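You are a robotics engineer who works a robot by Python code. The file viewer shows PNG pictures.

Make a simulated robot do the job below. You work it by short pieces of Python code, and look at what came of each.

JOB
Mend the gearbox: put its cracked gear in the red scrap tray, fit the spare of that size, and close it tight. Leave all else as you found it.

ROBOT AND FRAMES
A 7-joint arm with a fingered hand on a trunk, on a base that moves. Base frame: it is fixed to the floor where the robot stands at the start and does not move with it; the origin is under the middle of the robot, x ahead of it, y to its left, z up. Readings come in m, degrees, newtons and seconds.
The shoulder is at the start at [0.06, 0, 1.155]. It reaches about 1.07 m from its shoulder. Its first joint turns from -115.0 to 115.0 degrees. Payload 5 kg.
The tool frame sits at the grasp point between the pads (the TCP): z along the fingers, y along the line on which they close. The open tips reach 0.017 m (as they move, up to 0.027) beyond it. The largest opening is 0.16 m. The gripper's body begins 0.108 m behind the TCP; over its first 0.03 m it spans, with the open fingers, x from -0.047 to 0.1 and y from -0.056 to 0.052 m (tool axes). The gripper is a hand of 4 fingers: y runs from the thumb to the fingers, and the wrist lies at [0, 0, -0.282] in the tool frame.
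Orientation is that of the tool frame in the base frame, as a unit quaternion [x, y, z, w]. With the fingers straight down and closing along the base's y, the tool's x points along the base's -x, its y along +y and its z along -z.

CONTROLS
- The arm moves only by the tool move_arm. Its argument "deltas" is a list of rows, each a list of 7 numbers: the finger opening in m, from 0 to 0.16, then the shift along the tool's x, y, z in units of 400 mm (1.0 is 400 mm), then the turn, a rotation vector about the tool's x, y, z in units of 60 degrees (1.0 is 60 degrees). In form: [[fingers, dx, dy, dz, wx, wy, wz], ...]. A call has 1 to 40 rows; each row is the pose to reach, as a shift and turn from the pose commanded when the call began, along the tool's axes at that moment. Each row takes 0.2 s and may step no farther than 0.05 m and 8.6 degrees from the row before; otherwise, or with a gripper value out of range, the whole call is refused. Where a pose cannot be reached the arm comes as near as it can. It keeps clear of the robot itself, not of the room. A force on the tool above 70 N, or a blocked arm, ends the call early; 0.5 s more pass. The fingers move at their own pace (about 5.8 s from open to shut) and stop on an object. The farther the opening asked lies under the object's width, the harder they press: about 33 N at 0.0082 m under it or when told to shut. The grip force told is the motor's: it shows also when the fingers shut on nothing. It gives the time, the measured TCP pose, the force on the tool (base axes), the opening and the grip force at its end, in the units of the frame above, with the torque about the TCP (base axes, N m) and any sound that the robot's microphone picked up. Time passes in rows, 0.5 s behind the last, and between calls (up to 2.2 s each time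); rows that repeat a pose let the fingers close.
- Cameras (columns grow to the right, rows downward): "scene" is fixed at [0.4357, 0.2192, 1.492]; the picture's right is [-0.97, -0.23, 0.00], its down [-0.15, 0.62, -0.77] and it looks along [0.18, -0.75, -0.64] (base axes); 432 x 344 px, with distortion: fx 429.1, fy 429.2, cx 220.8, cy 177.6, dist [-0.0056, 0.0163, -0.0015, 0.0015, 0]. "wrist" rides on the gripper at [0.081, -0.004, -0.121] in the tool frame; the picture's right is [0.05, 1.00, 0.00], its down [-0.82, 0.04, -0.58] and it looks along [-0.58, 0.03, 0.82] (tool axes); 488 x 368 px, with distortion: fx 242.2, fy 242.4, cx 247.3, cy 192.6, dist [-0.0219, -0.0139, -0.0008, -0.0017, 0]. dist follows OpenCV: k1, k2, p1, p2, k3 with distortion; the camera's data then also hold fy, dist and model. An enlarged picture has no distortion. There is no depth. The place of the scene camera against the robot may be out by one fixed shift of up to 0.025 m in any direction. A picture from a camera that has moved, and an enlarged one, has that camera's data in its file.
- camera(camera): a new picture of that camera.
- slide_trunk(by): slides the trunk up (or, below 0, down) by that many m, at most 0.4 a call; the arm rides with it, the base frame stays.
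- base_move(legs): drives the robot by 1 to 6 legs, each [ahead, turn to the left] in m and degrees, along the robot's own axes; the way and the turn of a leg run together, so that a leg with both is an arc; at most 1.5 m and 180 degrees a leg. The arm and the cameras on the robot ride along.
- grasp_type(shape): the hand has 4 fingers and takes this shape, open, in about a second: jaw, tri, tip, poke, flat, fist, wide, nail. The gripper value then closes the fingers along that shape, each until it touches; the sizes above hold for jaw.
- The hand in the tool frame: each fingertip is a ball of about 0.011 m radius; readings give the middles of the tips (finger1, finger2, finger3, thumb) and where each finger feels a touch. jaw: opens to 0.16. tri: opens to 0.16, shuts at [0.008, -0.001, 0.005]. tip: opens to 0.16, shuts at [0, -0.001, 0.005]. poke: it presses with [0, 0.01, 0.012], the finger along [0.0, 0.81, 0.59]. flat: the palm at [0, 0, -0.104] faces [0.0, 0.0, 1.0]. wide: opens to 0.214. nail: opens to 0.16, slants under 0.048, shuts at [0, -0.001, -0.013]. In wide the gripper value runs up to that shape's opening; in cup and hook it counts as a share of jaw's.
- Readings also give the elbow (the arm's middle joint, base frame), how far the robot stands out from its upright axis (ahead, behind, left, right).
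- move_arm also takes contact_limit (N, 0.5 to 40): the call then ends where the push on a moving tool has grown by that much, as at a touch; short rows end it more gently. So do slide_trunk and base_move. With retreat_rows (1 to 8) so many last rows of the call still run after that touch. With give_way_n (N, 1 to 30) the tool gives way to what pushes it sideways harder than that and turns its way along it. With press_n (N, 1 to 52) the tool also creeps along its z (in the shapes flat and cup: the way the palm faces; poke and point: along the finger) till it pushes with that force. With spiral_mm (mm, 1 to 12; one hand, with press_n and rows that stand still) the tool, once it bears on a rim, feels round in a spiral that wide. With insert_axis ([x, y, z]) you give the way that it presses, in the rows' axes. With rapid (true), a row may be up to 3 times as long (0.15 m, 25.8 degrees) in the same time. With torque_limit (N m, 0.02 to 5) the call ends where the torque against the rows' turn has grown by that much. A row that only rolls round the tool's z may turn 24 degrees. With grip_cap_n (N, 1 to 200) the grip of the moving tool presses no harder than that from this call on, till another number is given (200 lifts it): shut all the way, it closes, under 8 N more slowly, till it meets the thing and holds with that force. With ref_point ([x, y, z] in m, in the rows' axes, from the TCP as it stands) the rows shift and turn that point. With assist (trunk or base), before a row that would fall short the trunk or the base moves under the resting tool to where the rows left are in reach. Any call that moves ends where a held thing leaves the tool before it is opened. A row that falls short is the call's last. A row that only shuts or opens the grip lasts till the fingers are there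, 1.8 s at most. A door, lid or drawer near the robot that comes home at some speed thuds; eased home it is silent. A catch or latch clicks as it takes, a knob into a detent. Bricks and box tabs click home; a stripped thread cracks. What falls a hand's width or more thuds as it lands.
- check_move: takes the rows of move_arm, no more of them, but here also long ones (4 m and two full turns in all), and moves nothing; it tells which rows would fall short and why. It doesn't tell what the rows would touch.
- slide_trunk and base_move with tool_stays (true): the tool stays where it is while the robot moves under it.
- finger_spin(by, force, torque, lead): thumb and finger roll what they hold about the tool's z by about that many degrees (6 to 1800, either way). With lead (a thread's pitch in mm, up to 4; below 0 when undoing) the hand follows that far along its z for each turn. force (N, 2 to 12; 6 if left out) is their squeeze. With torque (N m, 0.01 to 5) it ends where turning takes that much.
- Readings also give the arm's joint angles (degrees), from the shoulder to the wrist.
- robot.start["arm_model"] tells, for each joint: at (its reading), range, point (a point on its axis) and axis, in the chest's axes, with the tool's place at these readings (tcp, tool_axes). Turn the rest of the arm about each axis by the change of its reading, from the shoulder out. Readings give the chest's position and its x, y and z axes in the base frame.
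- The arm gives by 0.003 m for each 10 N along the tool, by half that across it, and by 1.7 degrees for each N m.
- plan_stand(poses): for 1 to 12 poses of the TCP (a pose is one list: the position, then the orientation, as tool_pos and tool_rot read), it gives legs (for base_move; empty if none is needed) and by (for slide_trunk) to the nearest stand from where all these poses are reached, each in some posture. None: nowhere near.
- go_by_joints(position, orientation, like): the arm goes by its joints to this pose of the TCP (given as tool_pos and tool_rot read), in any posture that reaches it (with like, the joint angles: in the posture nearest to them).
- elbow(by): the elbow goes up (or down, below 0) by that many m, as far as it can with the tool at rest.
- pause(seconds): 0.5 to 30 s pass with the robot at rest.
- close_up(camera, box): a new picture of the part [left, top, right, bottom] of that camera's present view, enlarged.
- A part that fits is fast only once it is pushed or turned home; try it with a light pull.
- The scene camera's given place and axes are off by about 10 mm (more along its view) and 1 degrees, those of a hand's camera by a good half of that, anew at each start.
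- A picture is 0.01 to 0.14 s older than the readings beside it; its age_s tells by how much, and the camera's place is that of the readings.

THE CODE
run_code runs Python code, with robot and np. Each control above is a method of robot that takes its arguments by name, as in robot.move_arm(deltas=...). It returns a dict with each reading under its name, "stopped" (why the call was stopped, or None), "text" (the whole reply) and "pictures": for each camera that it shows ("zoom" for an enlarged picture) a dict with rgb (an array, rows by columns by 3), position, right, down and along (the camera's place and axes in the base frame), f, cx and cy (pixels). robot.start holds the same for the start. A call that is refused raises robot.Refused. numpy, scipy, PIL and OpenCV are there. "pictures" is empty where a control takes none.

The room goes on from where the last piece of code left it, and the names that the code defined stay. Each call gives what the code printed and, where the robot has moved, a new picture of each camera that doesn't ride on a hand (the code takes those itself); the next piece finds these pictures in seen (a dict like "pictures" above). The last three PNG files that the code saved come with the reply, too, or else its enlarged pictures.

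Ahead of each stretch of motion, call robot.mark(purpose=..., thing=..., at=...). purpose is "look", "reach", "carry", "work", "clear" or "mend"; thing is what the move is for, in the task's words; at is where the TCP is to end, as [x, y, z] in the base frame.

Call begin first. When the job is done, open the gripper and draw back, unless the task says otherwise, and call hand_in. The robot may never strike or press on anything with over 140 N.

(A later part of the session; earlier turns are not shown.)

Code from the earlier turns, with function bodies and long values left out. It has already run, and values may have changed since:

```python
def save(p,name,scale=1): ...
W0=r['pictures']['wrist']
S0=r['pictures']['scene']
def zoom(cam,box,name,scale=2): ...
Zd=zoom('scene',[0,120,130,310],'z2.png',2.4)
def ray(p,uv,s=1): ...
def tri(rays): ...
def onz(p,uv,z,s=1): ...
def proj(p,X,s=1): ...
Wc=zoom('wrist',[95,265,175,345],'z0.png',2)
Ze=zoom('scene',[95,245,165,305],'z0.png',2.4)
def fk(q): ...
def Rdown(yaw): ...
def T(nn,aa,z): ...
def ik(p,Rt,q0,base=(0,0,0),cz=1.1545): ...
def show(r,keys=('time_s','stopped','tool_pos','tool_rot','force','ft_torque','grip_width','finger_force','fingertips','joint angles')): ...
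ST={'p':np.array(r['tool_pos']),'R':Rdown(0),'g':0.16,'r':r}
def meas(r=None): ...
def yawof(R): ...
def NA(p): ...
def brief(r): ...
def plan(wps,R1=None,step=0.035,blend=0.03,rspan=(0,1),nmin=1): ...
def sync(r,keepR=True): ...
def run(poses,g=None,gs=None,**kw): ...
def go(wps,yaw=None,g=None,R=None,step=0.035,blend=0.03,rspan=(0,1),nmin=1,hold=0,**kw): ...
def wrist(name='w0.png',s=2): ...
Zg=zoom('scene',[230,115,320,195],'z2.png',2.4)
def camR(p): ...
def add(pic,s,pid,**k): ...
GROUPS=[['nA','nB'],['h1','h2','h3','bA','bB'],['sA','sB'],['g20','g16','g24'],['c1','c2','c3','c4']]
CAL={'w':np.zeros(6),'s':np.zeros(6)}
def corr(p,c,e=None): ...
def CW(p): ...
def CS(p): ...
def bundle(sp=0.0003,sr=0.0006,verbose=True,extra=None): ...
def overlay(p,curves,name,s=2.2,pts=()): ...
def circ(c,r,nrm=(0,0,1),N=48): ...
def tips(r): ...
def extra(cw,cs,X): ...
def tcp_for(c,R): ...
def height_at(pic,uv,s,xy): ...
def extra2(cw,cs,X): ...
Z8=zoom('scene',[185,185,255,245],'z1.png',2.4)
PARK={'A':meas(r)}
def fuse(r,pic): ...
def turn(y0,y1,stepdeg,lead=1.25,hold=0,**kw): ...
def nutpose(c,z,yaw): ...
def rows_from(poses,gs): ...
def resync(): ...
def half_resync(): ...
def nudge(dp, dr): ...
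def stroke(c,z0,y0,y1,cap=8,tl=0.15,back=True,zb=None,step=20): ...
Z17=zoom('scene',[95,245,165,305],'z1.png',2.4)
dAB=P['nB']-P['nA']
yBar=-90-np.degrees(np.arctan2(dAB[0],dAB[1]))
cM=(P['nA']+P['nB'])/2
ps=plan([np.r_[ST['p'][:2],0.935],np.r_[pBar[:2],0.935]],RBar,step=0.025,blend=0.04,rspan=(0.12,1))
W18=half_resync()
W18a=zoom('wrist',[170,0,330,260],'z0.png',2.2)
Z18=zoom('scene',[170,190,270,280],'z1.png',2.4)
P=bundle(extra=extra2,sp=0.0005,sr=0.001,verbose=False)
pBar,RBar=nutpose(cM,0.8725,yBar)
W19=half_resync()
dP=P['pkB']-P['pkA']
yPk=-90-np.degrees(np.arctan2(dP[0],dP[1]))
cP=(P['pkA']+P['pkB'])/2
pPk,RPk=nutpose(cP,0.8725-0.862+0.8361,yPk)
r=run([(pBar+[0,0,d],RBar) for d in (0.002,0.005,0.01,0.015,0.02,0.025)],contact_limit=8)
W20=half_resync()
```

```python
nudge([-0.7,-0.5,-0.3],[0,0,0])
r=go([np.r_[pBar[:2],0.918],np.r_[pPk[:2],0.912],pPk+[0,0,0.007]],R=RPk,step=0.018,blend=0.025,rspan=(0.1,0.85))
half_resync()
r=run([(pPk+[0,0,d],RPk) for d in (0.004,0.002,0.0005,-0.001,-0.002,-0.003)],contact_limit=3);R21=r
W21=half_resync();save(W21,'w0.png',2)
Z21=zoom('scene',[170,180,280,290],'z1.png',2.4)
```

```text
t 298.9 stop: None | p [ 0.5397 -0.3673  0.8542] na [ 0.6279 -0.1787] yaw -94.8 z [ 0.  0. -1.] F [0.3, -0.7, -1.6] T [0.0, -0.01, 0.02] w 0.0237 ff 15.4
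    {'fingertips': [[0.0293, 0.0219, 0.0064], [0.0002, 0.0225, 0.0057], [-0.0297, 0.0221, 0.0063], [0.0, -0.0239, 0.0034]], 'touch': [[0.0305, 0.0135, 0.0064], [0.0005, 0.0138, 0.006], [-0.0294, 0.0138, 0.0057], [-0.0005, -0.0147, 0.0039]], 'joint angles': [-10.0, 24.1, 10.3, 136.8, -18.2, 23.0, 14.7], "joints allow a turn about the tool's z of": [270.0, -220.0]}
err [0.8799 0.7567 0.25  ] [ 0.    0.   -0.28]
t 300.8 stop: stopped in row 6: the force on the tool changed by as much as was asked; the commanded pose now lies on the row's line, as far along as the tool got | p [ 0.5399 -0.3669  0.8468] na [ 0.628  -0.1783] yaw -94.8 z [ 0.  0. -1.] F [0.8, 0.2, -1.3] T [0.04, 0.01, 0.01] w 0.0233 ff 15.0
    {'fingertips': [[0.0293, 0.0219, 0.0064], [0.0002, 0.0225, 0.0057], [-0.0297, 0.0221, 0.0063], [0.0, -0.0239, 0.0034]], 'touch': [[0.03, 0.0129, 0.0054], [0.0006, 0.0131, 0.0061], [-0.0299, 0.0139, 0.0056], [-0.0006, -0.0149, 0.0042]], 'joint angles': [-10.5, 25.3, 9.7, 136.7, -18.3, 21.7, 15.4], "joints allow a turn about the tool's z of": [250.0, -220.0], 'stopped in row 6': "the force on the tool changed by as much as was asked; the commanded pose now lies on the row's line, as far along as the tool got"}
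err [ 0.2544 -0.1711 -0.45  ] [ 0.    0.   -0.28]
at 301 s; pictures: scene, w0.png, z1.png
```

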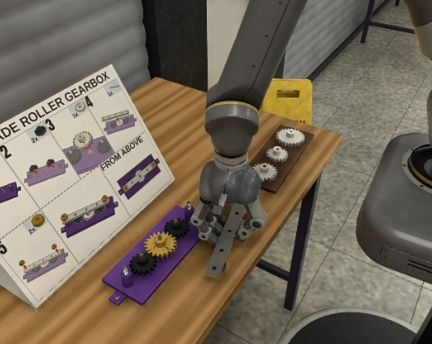

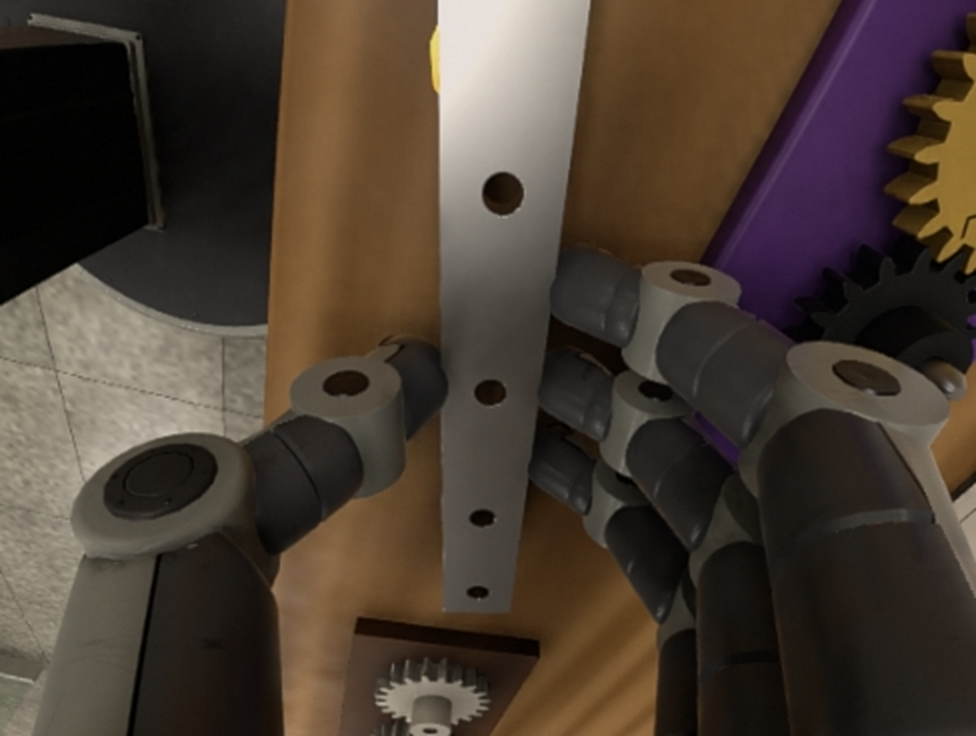

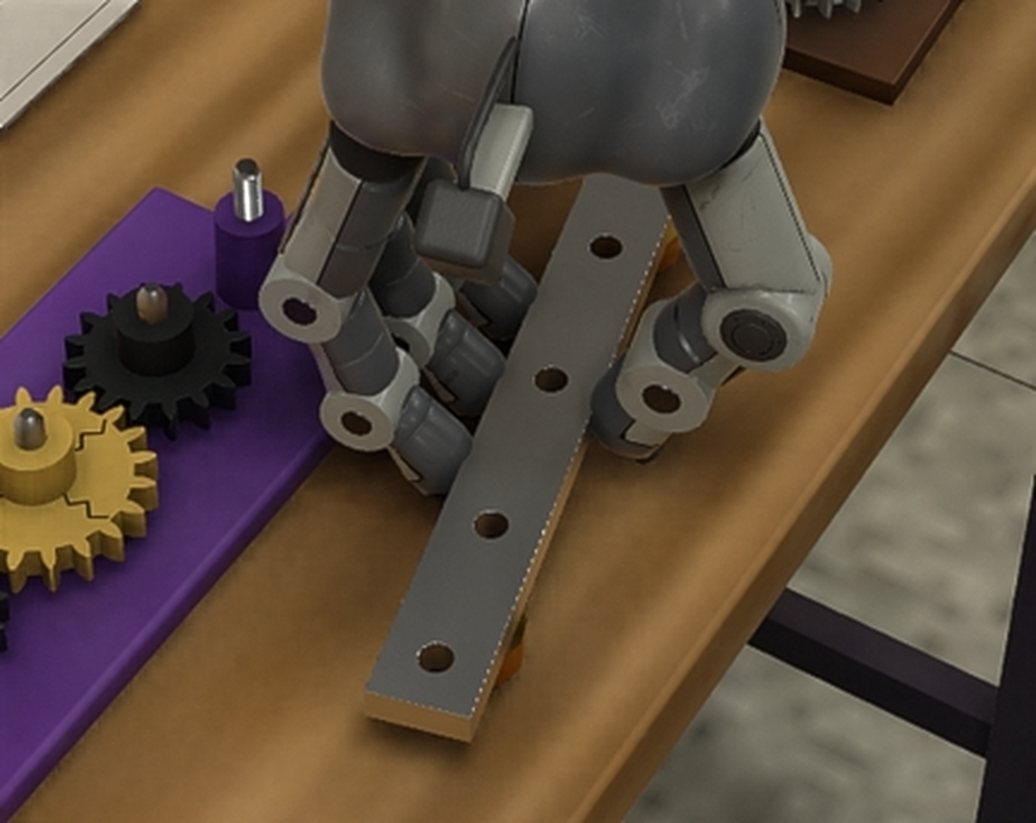

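```python
Z21b=zoom('scene',[115,200,200,290],'z2.png',2.4)
PARK['bar']=meas(r)
robot.mark(purpose='clear',thing='gearbox cover bar',at=(ST['p']+[0,0,0.07]).tolist())
r=run([(ST['p'],ST['R'])],g=0.039)
yG=-64;pG,RG=nutpose(cM,0.8625,yG)
robot.mark(purpose='reach',thing='cracked gear',at=pG.tolist())
ps=plan([np.r_[ST['p'][:2],0.935],np.r_[pG[:2],0.935]],RG,step=0.015,blend=0.04,rspan=(0.25,1))
r=run(ps,gs=[0.039]*6+[0.16]*(len(ps)-6))
r=robot.grasp_type(shape='tip');ST['r']=r;brief(r);R22=r
W22=half_resync();save(W22,'w0.png',2)
W22a=zoom('wrist',[170,20,350,220],'z0.png',2.2)
```

```text
t 301.9 stop: None | p [ 0.54   -0.3669  0.8467] na [ 0.628  -0.1782] yaw -94.8 z [ 0.  0. -1.] F [0.1, -0.5, -1.0] T [-0.05, -0.01, -0.04] w 0.0374 ff 0.1
    {'mean force': [-0.07, -0.36, 0.06], 'fingertips': [[0.0296, 0.0303, 0.0066], [0.0001, 0.0296, 0.007], [-0.0303, 0.0305, 0.0064], [0.0002, -0.0317, 0.0054]], 'joint angles': [-10.6, 25.4, 9.6, 136.6, -18.4, 21.7, 15.4], "joints allow a turn about the tool's z of": [250.0, -220.0]}
t 305.8 stop: None | p [ 0.6653 -0.3028  0.9348] na [ 0.7268 -0.078 ] yaw -64.3 z [-0.007 -0.003 -1.   ] F [-0.1, -0.1, 0.5] T [-0.01, 0.01, 0.01] w 0.1597 ff 0.0
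    {'fingertips': [[0.0297, 0.0913, 0.0067], [-0.0003, 0.0911, 0.0063], [-0.0298, 0.0903, 0.0058], [-0.0002, -0.0922, 0.0043]], 'joint angles': [-9.6, 27.4, 19.6, 112.7, -26.4, 49.4, -16.9], "joints allow a turn about the tool's z of": [300.0, -180.0]}
t 306.7 stop: None | p [ 0.6654 -0.3031  0.9347] na [ 0.727  -0.0782] yaw -64.3 z [-0.007 -0.003 -1.   ] F [0.3, -0.6, -0.3] T [0.01, 0.01, -0.02] w 0.1601 ff 0.1
    {'fingertips': [[0.03, 0.1213, -0.013], [-0.0003, 0.0911, 0.0063], [-0.0305, 0.1214, -0.0109], [0.0001, -0.0933, 0.0042]], 'joint angles': [-9.5, 27.3, 19.6, 112.7, -26.4, 49.3, -16.8]}
err [-2.2526 -0.6228 -0.8203] [-0.17  0.38 -0.33]
at 307 s; pictures: scene, z2.png, w0.png, z0.png
```

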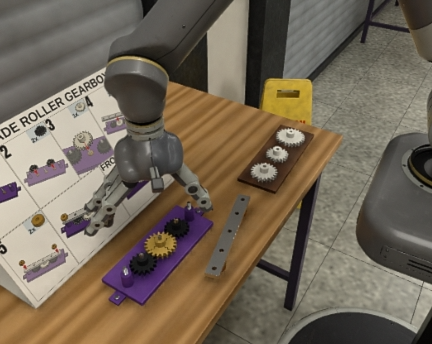

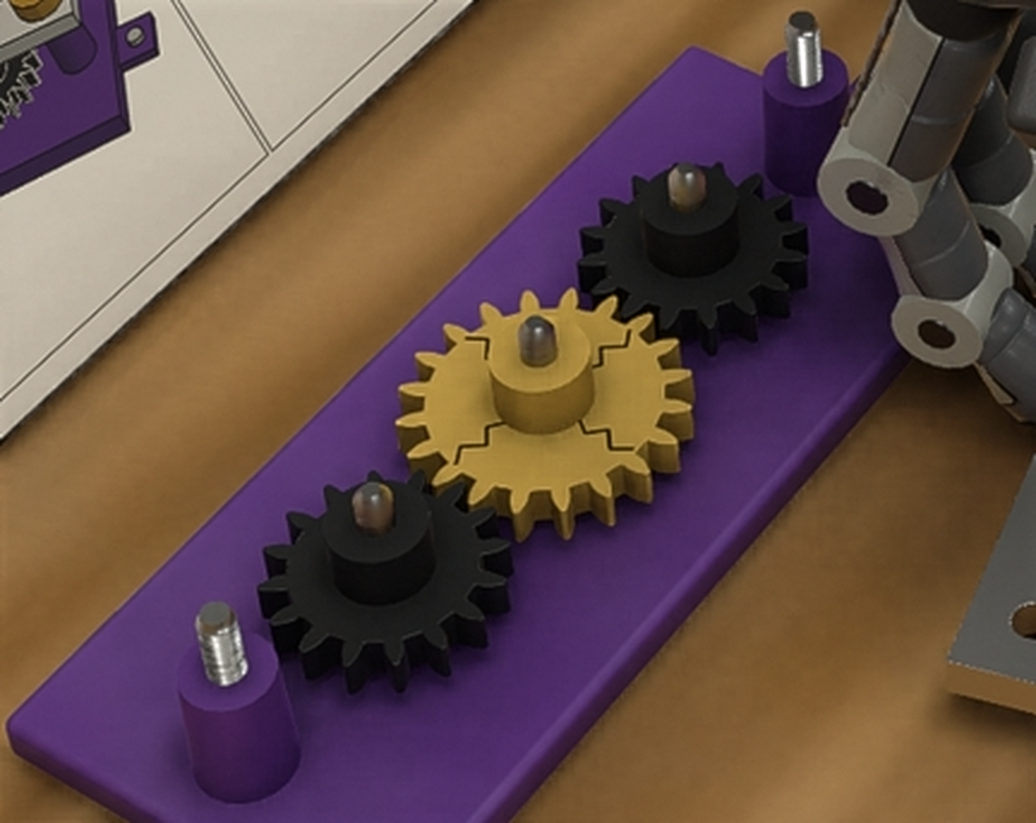

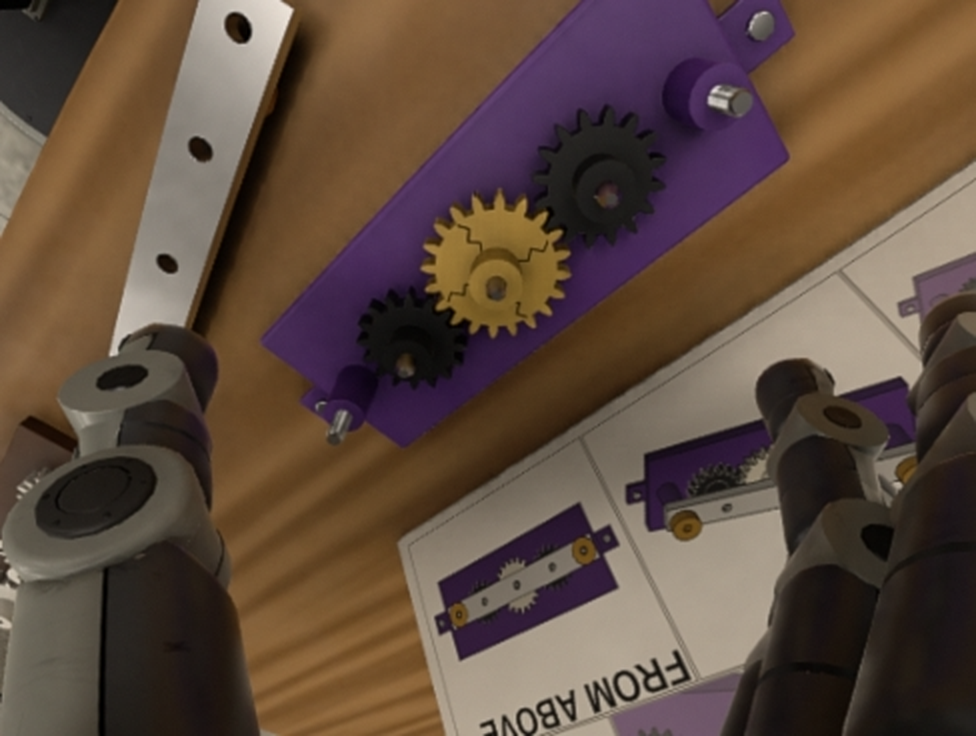

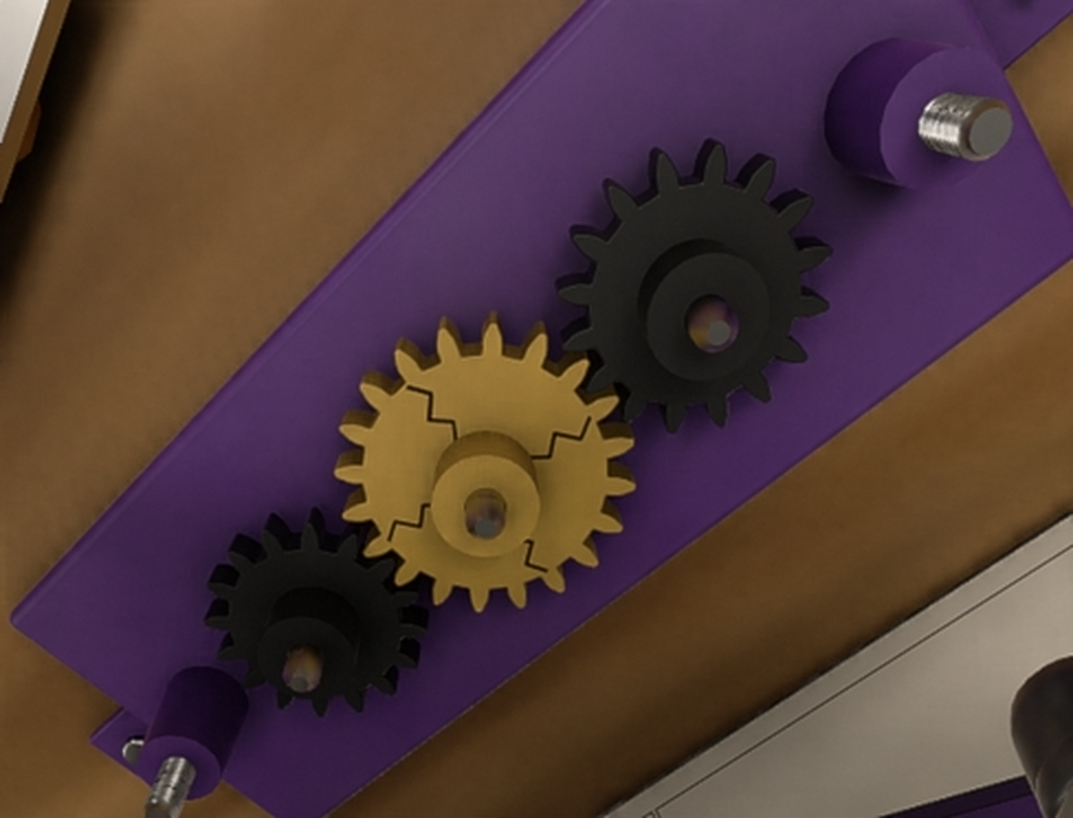

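```python
add(W22a,2.2,22,tB=(990,131),s3=(717.5,332),s2=(484,522),s1=(298,678));add(Z21b,2.4,'S',tB=(215.5,614),s3=(372,492),s2=(536,323),s1=(686,169.5),tA=(802,19.5))
add(Z17,2.4,'S',tB=(440,304));add(Z8,2.4,'S',tA=(88,237));add(W22,2,22,tA=(333.5,438.5),sB=(762,25))
GROUPS+= [['tA','tB'],['s1','s2','s3']]
def extra3(cw,cs,X):
    res=extra2(cw,cs,X)
    for k,j in (('tA','nA'),('tB','nB')): res+=list((X[k]-X[j])[:2]/0.0002)
    return res
P=bundle(extra=extra3,sp=0.0005,sr=0.001,verbose=False);print({k:P[k] for k in ('tA','tB','s1','s2','s3','g20')},CAL['E'][22])
def gearfit(pic,uvs,s,cxy,N=20,z=None):
    best=None
    for zz in (np.arange(0.83,0.93,0.0002) if z is None else [z]):
        X=np.array([onz(pic,uv,zz,s) for uv in uvs])[:,:2]
        A=np.c_[2*X,np.ones(len(X))];sol=np.linalg.lstsq(A,(X**2).sum(1),rcond=None)[0];c=sol[:2];rr=np.sqrt(sol[2]+c@c)
        e=np.linalg.norm(c-cxy[:2])
        if best is None or e<best[0]:
            an=np.arctan2(*(X-c).T[::-1]);m=np.exp(1j*N*an).mean();best=(e,zz,c,rr,np.degrees(np.angle(m))/N,abs(m))
    return best
old=[(492,323),(540,333),(586,360),(619,397),(634,442),(634,488),(622,530),(597,564),(562,590),(522,606),(478,610),(436,605),(397,584),(364,555),(344,515),(339,472),(346,428),(368,386),(401,352),(445,330)]
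print(gearfit(corr(W22a,CAL['w'],CAL['E'][22]),old,2.2,P['s2']))
olds=[(572,289),(527,291),(483,303),(445,325),(415,355),(399,389),(396,424),(409,459),(435,487),(472,506),(517,514),(563,511),(609,498),(648,474),(676,442),(691,408),(691,372),(677,340),(651,314),(615,297)]
print(gearfit(CS(Z21b),olds,2.4,P['s2']))
sp=[(419,490),(380,490),(340,497),(306,512),(281,533),(270,557),(270,584),(284,610),(310,633),(348,649),(391,657),(435,658),(477,649),(512,632),(535,610),(544,584),(541,559),(525,534),(498,514)]
print(gearfit(CS(Zg),sp,2.4,P['g20']))
print('hub top',height_at(CS(Z21b),(539,354),2.4,P['s2']))
```

```text
rms px 0.5703453951987609
w [-0.0005 -0.0041  0.0079  0.0021  0.0055 -0.0045] [0.0004 0.0005 0.001  0.0011 0.0017 0.0023]
s [ 0.011   0.0044 -0.0097 -0.0014  0.0066  0.0014] [0.0024 0.002  0.0023 0.0021 0.0026 0.0023]
big [('bB', 0, array([ 1. , -2.7]))]
{'tA': array([ 0.6337, -0.3975,  0.8796]), 'tB': array([ 0.6982, -0.2081,  0.8796]), 's1': array([ 0.6483, -0.3539,  0.8705]), 's2': array([ 0.6656, -0.3025,  0.8705]), 's3': array([ 0.6834, -0.2515,  0.8704]), 'g20': array([ 0.5   , -0.5861,  0.855 ])} [ 0.0008  0.0001  0.0004 -0.0002 -0.0005  0.0006]
(np.float64(0.0005176777605066592), np.float64(0.8491999999999978), array([ 0.6661, -0.3023]), np.float64(0.031718022620261466), np.float64(8.25578260986043), np.float64(0.9645726725736437))
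(np.float64(0.0003452273379893386), np.float64(0.8469999999999981), array([ 0.6659, -0.3023]), np.float64(0.032344830906662236), np.float64(8.418619771546402), np.float64(0.9859648851542007))
(np.float64(4.125216198781139e-05), np.float64(0.8407999999999988), array([ 0.5001, -0.5861]), np.float64(0.0322116953313315), np.float64(3.1775165279509987), np.float64(0.9373268422376525))
hub top [ 0.6659 -0.3024  0.8611]
at 307 s; pictures: none, as the robot has not moved
```

```python
cM=(P['tA']+P['tB']+P['s1']+P['s2']+P['s3'])/5;print(cM)
nudge([-1.0,-0.4,-0.3],[-0.1,0.25,-0.3])
pG,RG=nutpose(cM,0.8650,yG)
r=go([pG+[0,0,0.005]],R=RG,g=0.032,nmin=20)
half_resync()
r=run([(pG+[0,0,d],RG) for d in (0.003,0.0015,0.0005,-0.0005)],contact_limit=2);R23=r
half_resync()
W23a=zoom('wrist',[160,110,330,250],'z0.png',2.2)
Z23=zoom('scene',[115,200,200,290],'z1.png',2.4)
```

```text
[ 0.6658 -0.3027  0.8741]
t 313.2 stop: None | p [ 0.6669 -0.3023  0.869 ] na [ 0.7282 -0.077 ] yaw -63.9 z [ 0.004 -0.    -1.   ] F [0.2, 0.1, -0.2] T [0.0, -0.03, -0.06] w 0.0325 ff 0.2
    {'fingertips': [[0.0297, 0.1212, -0.0128], [0.0002, 0.0257, 0.0058], [-0.03, 0.1234, -0.0132], [0.0003, -0.0291, 0.0043]], 'joint angles': [-11.8, 34.4, 17.0, 113.4, -27.5, 39.9, -11.6], "joints allow a turn about the tool's z of": [290.0, -180.0]}
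err [ 0.0544  0.2075 -1.047 ] [-0.02 -0.26  0.15]
t 314.7 stop: stopped in row 4: the force on the tool changed by as much as was asked; the commanded pose now lies on the row's line, as far along as the tool got | p [ 0.6668 -0.3022  0.8652] na [ 0.728  -0.0769] yaw -63.9 z [ 0.003 -0.002 -1.   ] F [-1.0, -0.6, 1.1] T [0.0, 0.0, 0.0] w 0.0326 ff 0.2
    {'fingertips': [[0.0297, 0.1212, -0.0128], [0.0002, 0.0257, 0.0058], [-0.03, 0.1234, -0.0132], [0.0003, -0.0291, 0.0043]], 'touch': [None, None, None, [0.0005, -0.032, 0.0186]], 'joint angles': [-12.0, 34.9, 16.8, 113.3, -27.6, 39.4, -11.3], "joints allow a turn about the tool's z of": [280.0, -180.0], 'stopped in row 4': "the force on the tool changed by as much as was asked; the commanded pose now lies on the row's line, as far along as the tool got"}
err [ 0.2185  0.2917 -0.1074] [-0.12 -0.19  0.15]
at 315 s; pictures: scene, z0.png, z1.png
```

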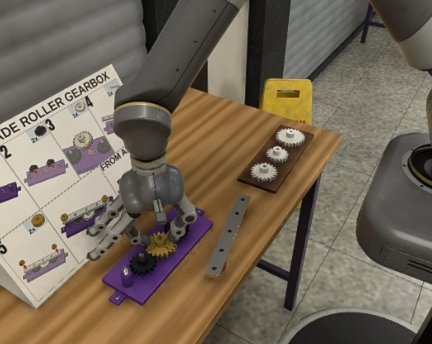

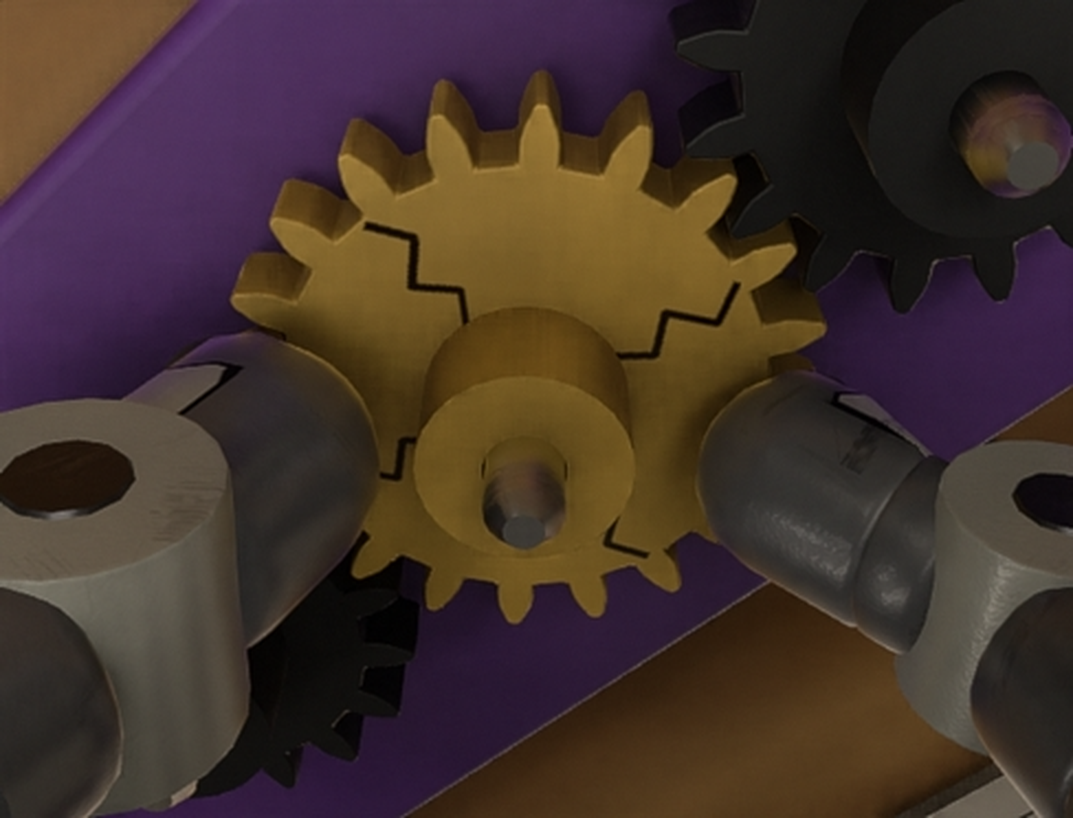

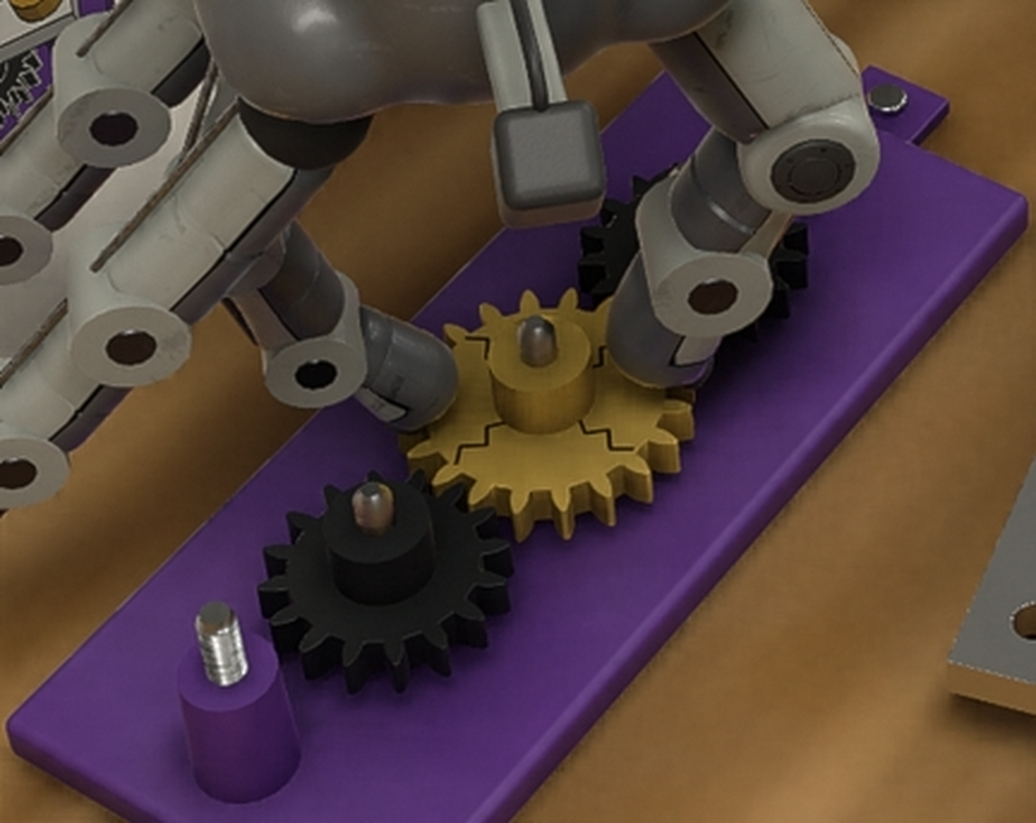

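```python
p1=ST['p']+RG.apply([0,-0.0009,-0.0003])
r=run([(p1,RG)]*3,g=0.0,grip_cap_n=10);R24=r
W24a=zoom('wrist',[160,110,330,250],'z2.png',2.2)
robot.mark(purpose='carry',thing='cracked gear',at=T(1.13,-.32,.86).tolist())
if 0.014<r['grip_width']<0.025:
    r=run([(p1+[0,0,d],RG) for d in (0.002,0.005,0.01,0.015,0.02,0.025,0.03,0.035,0.04)],contact_limit=6)
W25a=zoom('wrist',[160,110,330,250],'z0.png',2.2);R25=r
Z25=zoom('scene',[115,200,200,290],'z1.png',2.4)
```

```text
t 316.6 stop: None | p [ 0.6666 -0.3042  0.8647] na [ 0.7285 -0.0789] yaw -63.9 z [ 0.003 -0.002 -1.   ] F [0.0, -1.0, -1.4] T [0.01, 0.0, -0.02] w 0.0176 ff 9.7
    {'mean force': [0.15, 0.37, 0.09], 'fingertips': [[0.0294, 0.1067, -0.0004], [0.0001, 0.017, 0.0061], [-0.0299, 0.1035, 0.0009], [-0.0001, -0.022, 0.004]], 'touch': [None, [0.0, 0.0096, 0.0063], None, [0.0004, -0.0115, 0.0047]], 'joint angles': [-11.9, 34.9, 16.8, 113.4, -27.6, 39.3, -11.3], "joints allow a turn about the tool's z of": [280.0, -180.0]}
t 318.8 stop: None | p [ 0.6656 -0.304   0.9058] na [ 0.7275 -0.079 ] yaw -63.9 z [ 0.004 -0.    -1.   ] F [0.1, 0.5, 0.0] T [-0.02, -0.01, 0.0] w 0.0176 ff 9.9
    {'fingertips': [[0.0305, 0.0952, 0.005], [0.0001, 0.017, 0.0061], [-0.0302, 0.0937, 0.0052], [-0.0001, -0.022, 0.004]], 'touch': [None, [0.0, 0.0084, 0.0059], None, [-0.0001, -0.0126, 0.0047]], 'joint angles': [-10.6, 30.2, 18.5, 113.5, -26.7, 44.5, -14.5], "joints allow a turn about the tool's z of": [290.0, -180.0]}
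at 319 s; pictures: scene, z2.png, z0.png, z1.png
```

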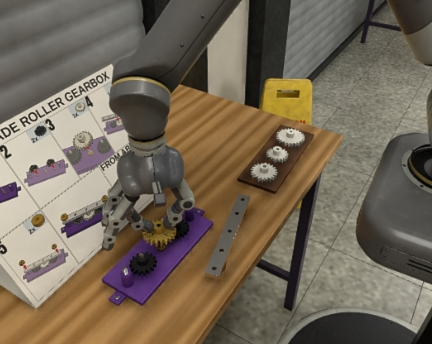

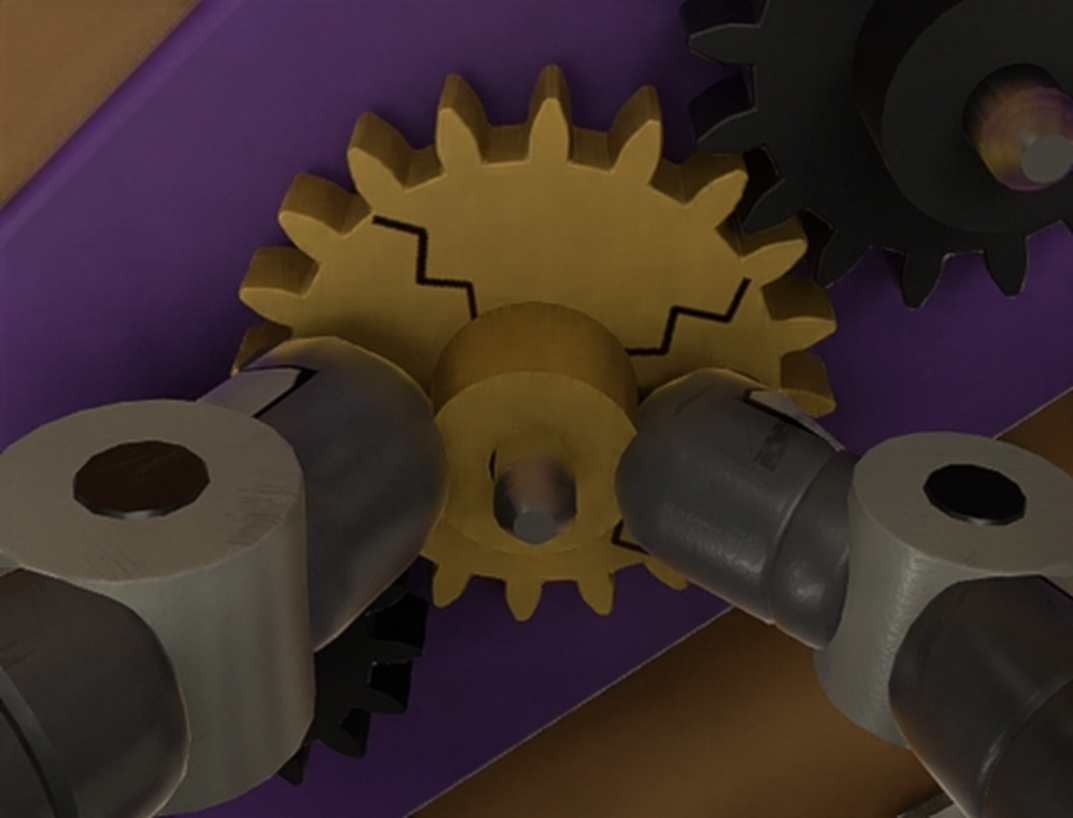

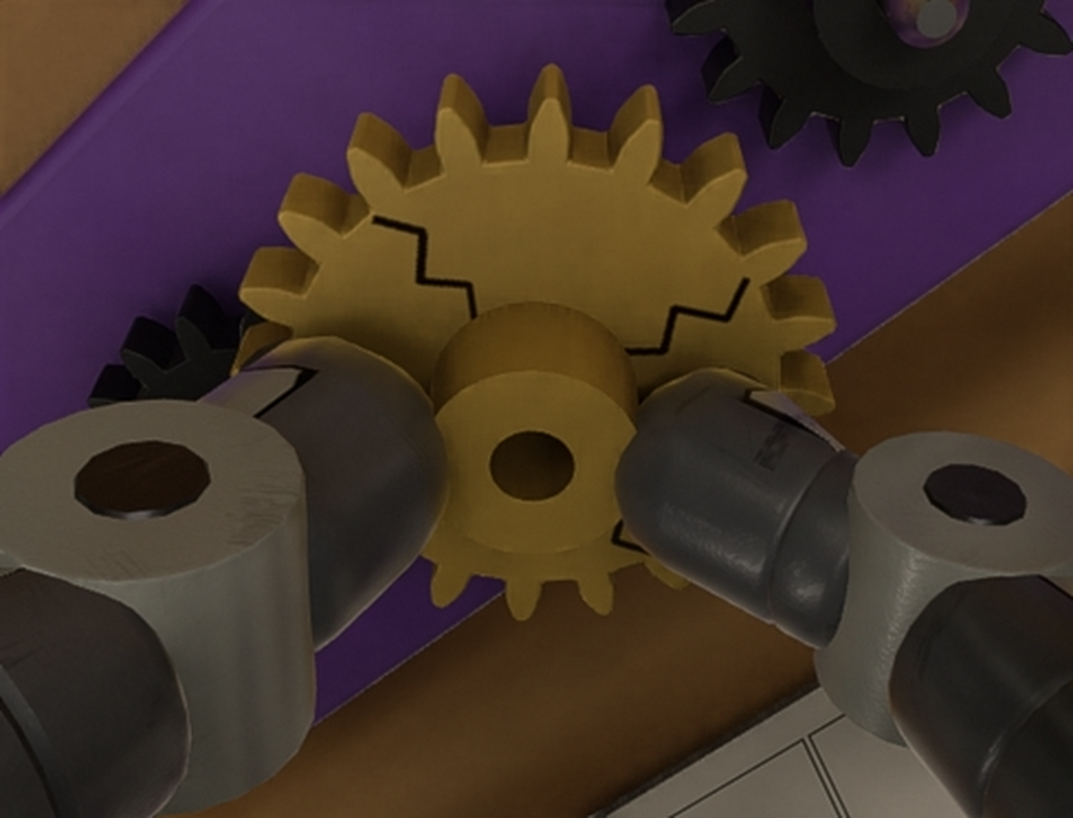

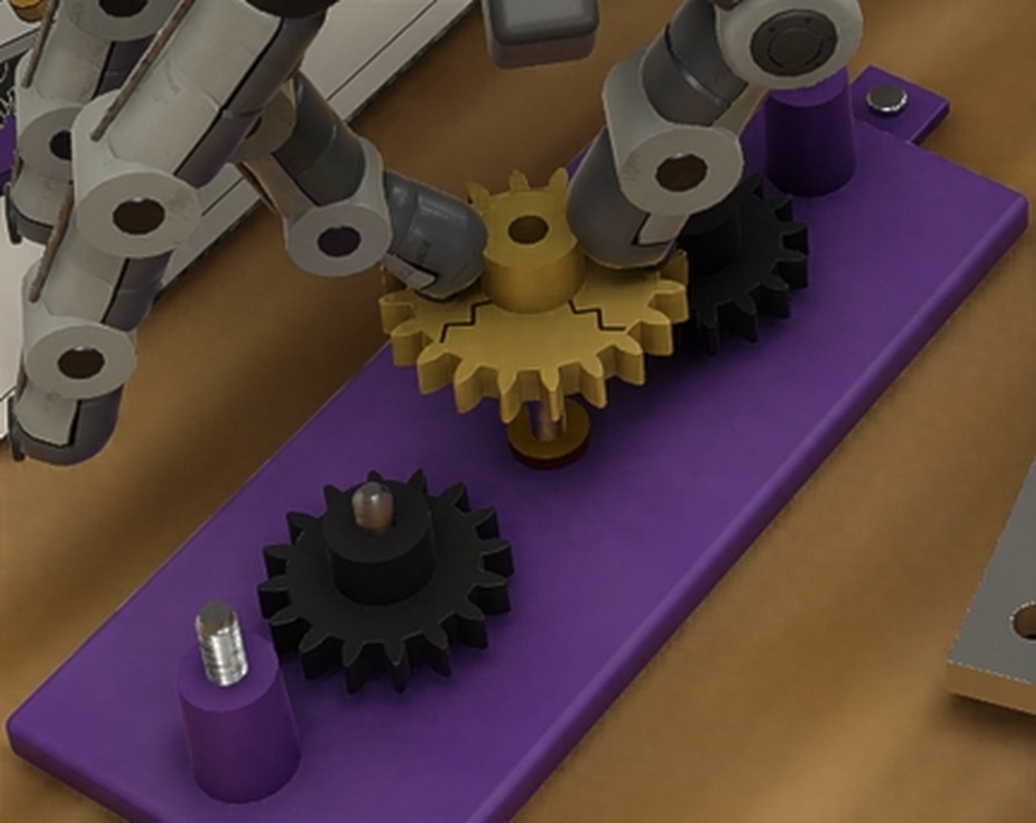

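```python
q=CW(Wc);zt=0.821
for nm,uv in dict(fb1=(350,210),fb2=(620,262),ib1=(335,420),ib2=(560,452)).items(): print(nm,NA(onz(q,uv,zt+(0.003 if nm[0]=='i' else 0),2)))
for nm,uv in dict(fr1=(300,315),fr2=(590,365),br1=(355,520),br2=(525,550)).items(): print(nm,[NA(onz(q,uv,zt+h,2)) for h in (0.02,0.03,0.04)])
print('sign back?',[NA(onz(CS(Zd),uv,zt,2.4)) for uv in [(170,815),(0,705)]])
print('table back',NA(onz(CS(S0),(315,155),zt,2)),NA(onz(CW(W0),(690,713),zt,2)))
print(NA(np.array(r['chest position'])))
```

```text
fb1 [ 1.067  -0.3603  0.821 ]
fb2 [ 1.0649 -0.2816  0.821 ]
ib1 [ 1.185  -0.3544  0.824 ]
ib2 [ 1.1785 -0.2834  0.824 ]
fr1 [array([ 1.0924, -0.3641,  0.841 ]), array([ 1.0732, -0.3611,  0.851 ]), array([ 1.0539, -0.358 ,  0.861 ])]
fr2 [array([ 1.0885, -0.2805,  0.841 ]), array([ 1.0694, -0.2798,  0.851 ]), array([ 1.0502, -0.2791,  0.861 ])]
br1 [array([ 1.2115, -0.3389,  0.841 ]), array([ 1.189 , -0.3365,  0.851 ]), array([ 1.1664, -0.3342,  0.861 ])]
br2 [array([ 1.2114, -0.2845,  0.841 ]), array([ 1.1888, -0.2837,  0.851 ]), array([ 1.1663, -0.2829,  0.861 ])]
sign back? [array([0.8407, 0.1447, 0.821 ]), array([0.9481, 0.146 , 0.821 ])]
table back [ 1.207  -0.6824  0.821 ] [1.2216 0.4708 0.821 ]
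[ 0.2348 -0.32    1.1558]
at 319 s; pictures: none, as the robot has not moved
```

```python
r=go([T(.722,-.12,.945),T(.72,-.36,.96),T(.80,-.425,.96)],yaw=-28,step=0.03,blend=0.06);R26=r
W26=half_resync();save(W26,'w0.png',2)
W26a=zoom('wrist',[190,220,390,368],'z0.png',2.2)
Z26=zoom('scene',[115,200,200,290],'z1.png',2.4)
```

```text
t 322.6 stop: None | p [ 0.6282 -0.6564  0.9605] na [ 0.8029 -0.4253] yaw -27.8 z [ 0.002 -0.    -1.   ] F [0.8, 0.0, -1.2] T [-0.02, -0.02, -0.02] w 0.0177 ff 9.9
    {'fingertips': [[0.0305, 0.0952, 0.005], [0.0001, 0.017, 0.0061], [-0.0302, 0.0937, 0.0052], [-0.0001, -0.022, 0.004]], 'touch': [None, [-0.0002, 0.0091, 0.0056], None, [-0.0001, -0.013, 0.0053]], 'joint angles': [31.0, 27.5, 19.7, 107.4, -26.7, 54.8, -97.2], "joints allow a turn about the tool's z of": [360.0, -90.0]}
err [ 2.4727 -0.4454  0.58  ] [-0.03 -0.11  0.23]
at 323 s; pictures: scene, w0.png, z0.png, z1.png
```

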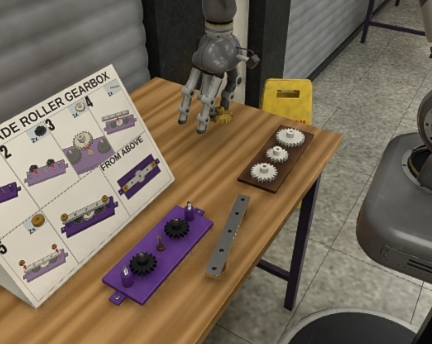

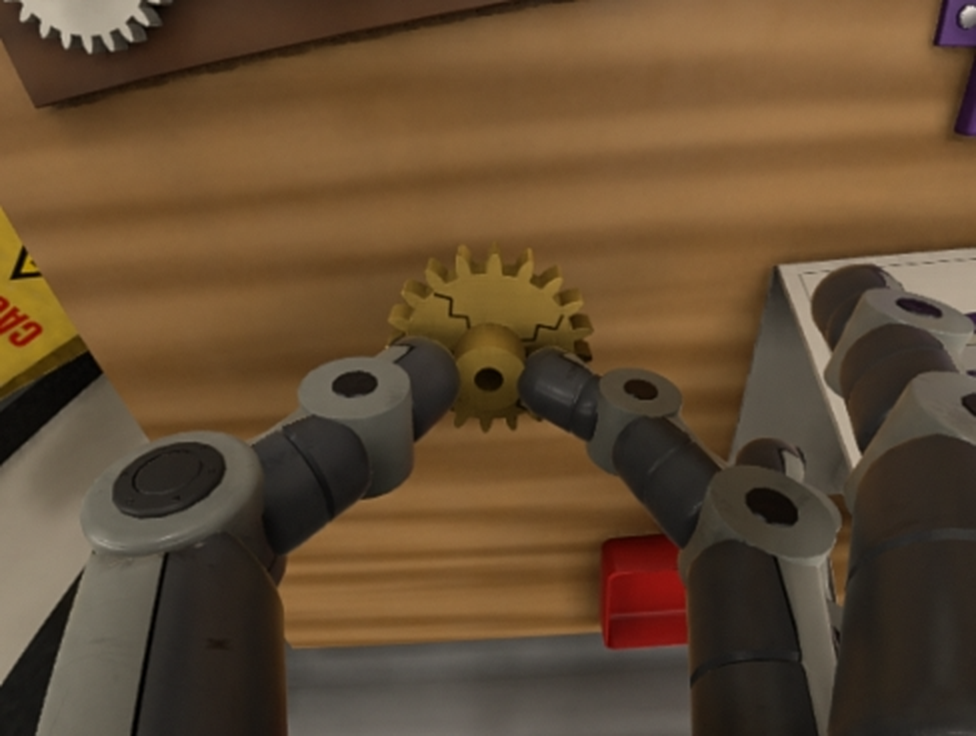

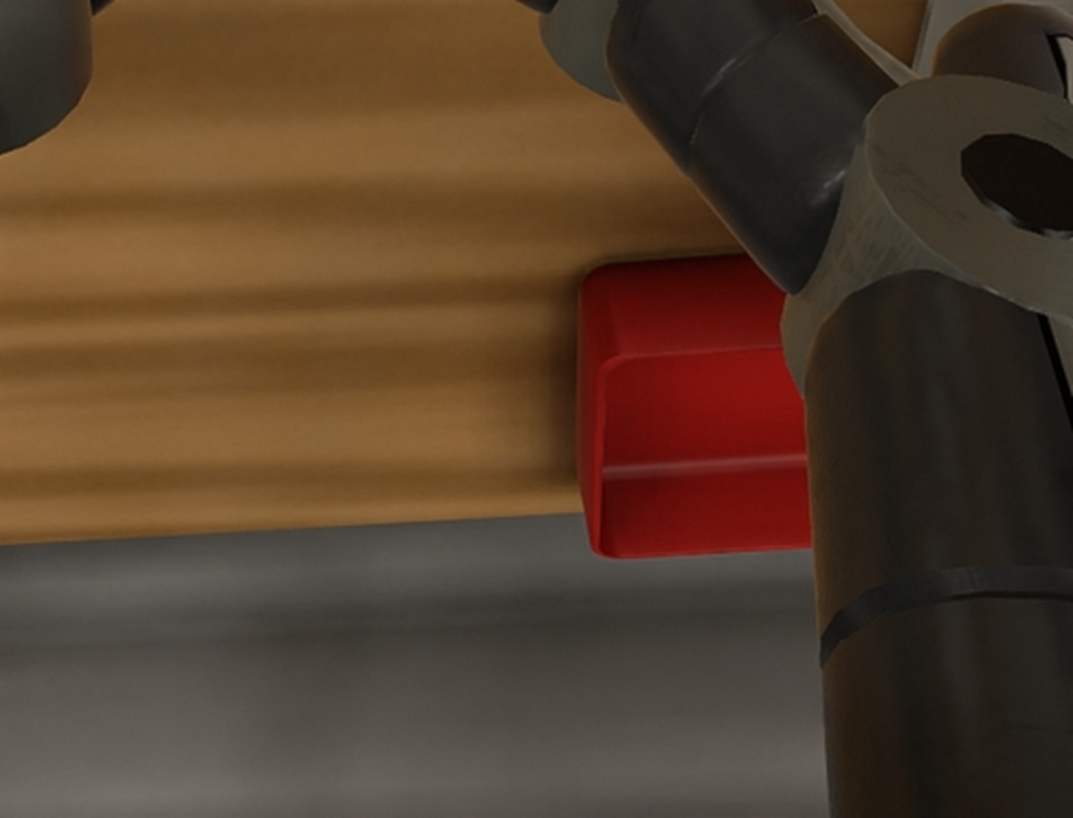

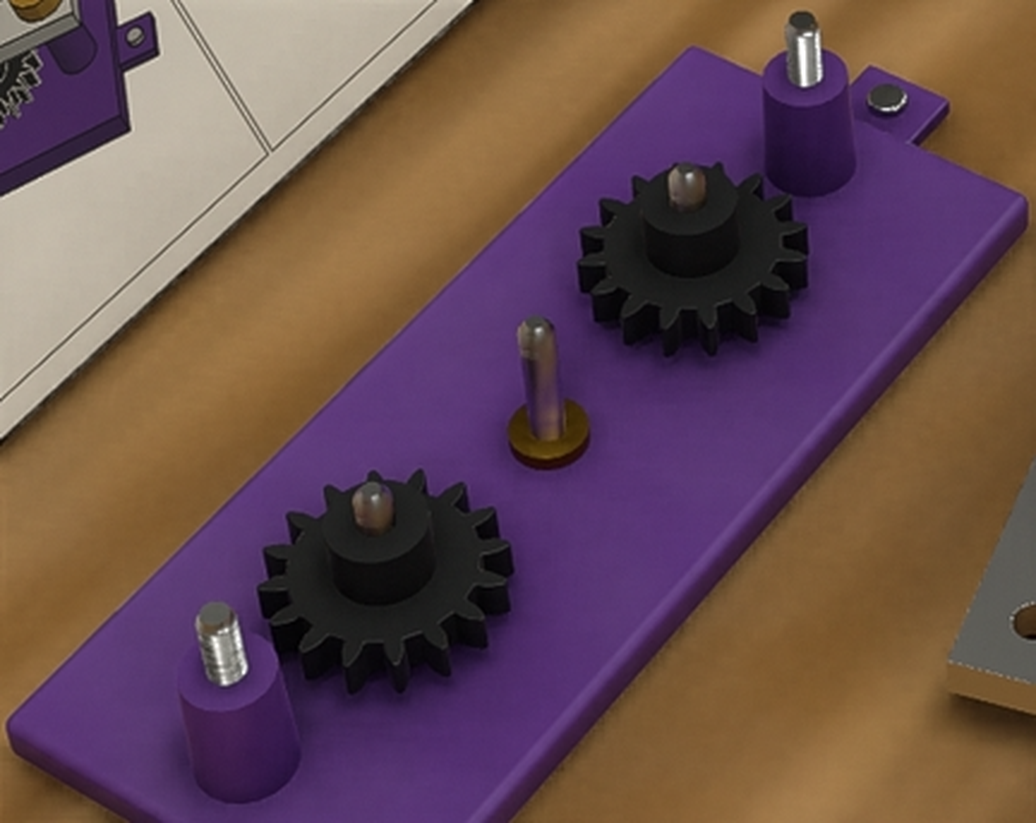

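```python
W26b=zoom('wrist',[340,180,450,330],'z0.png',2.2)
q=CW(W26a)
for nm,uv in dict(fb1=(585,268),fb2=(750,255),lb=(578,490),ib1=(603,472),ib2=(805,460),edge=(300,528)).items(): print(nm,NA(onz(q,uv,zt+(0.003 if nm[0]=='i' else 0),2.2)))
for nm,uv in dict(fr1=(600,357),fr2=(780,348),br1=(597,558),br2=(810,547)).items(): print(nm,[NA(onz(q,uv,zt+h,2.2)) for h in (0.03,0.035)])
print([NA(onz(CW(W26),uv,zt,2)) for uv in [(777,272),(732,452)]])
Zw=zoom('scene',[110,0,230,100],'z1.png',2)
```

```text
fb1 [ 1.064  -0.3612  0.821 ]
fb2 [ 1.0633 -0.3098  0.821 ]
lb [ 1.1975 -0.361   0.821 ]
ib1 [ 1.1803 -0.3528  0.824 ]
ib2 [ 1.1806 -0.2798  0.824 ]
edge [ 1.2132 -0.4683  0.821 ]
fr1 [array([ 1.0661, -0.3623,  0.851 ]), array([ 1.0583, -0.3635,  0.856 ])]
fr2 [array([ 1.0676, -0.3094,  0.851 ]), array([ 1.0598, -0.3118,  0.856 ])]
br1 [array([ 1.1873, -0.36  ,  0.851 ]), array([ 1.1768, -0.3612,  0.856 ])]
br2 [array([ 1.1881, -0.2859,  0.851 ]), array([ 1.1776, -0.2888,  0.856 ])]
[array([ 0.8399, -0.2701,  0.821 ]), array([ 0.9752, -0.2717,  0.821 ])]
at 323 s; pictures: z0.png, z1.png
```

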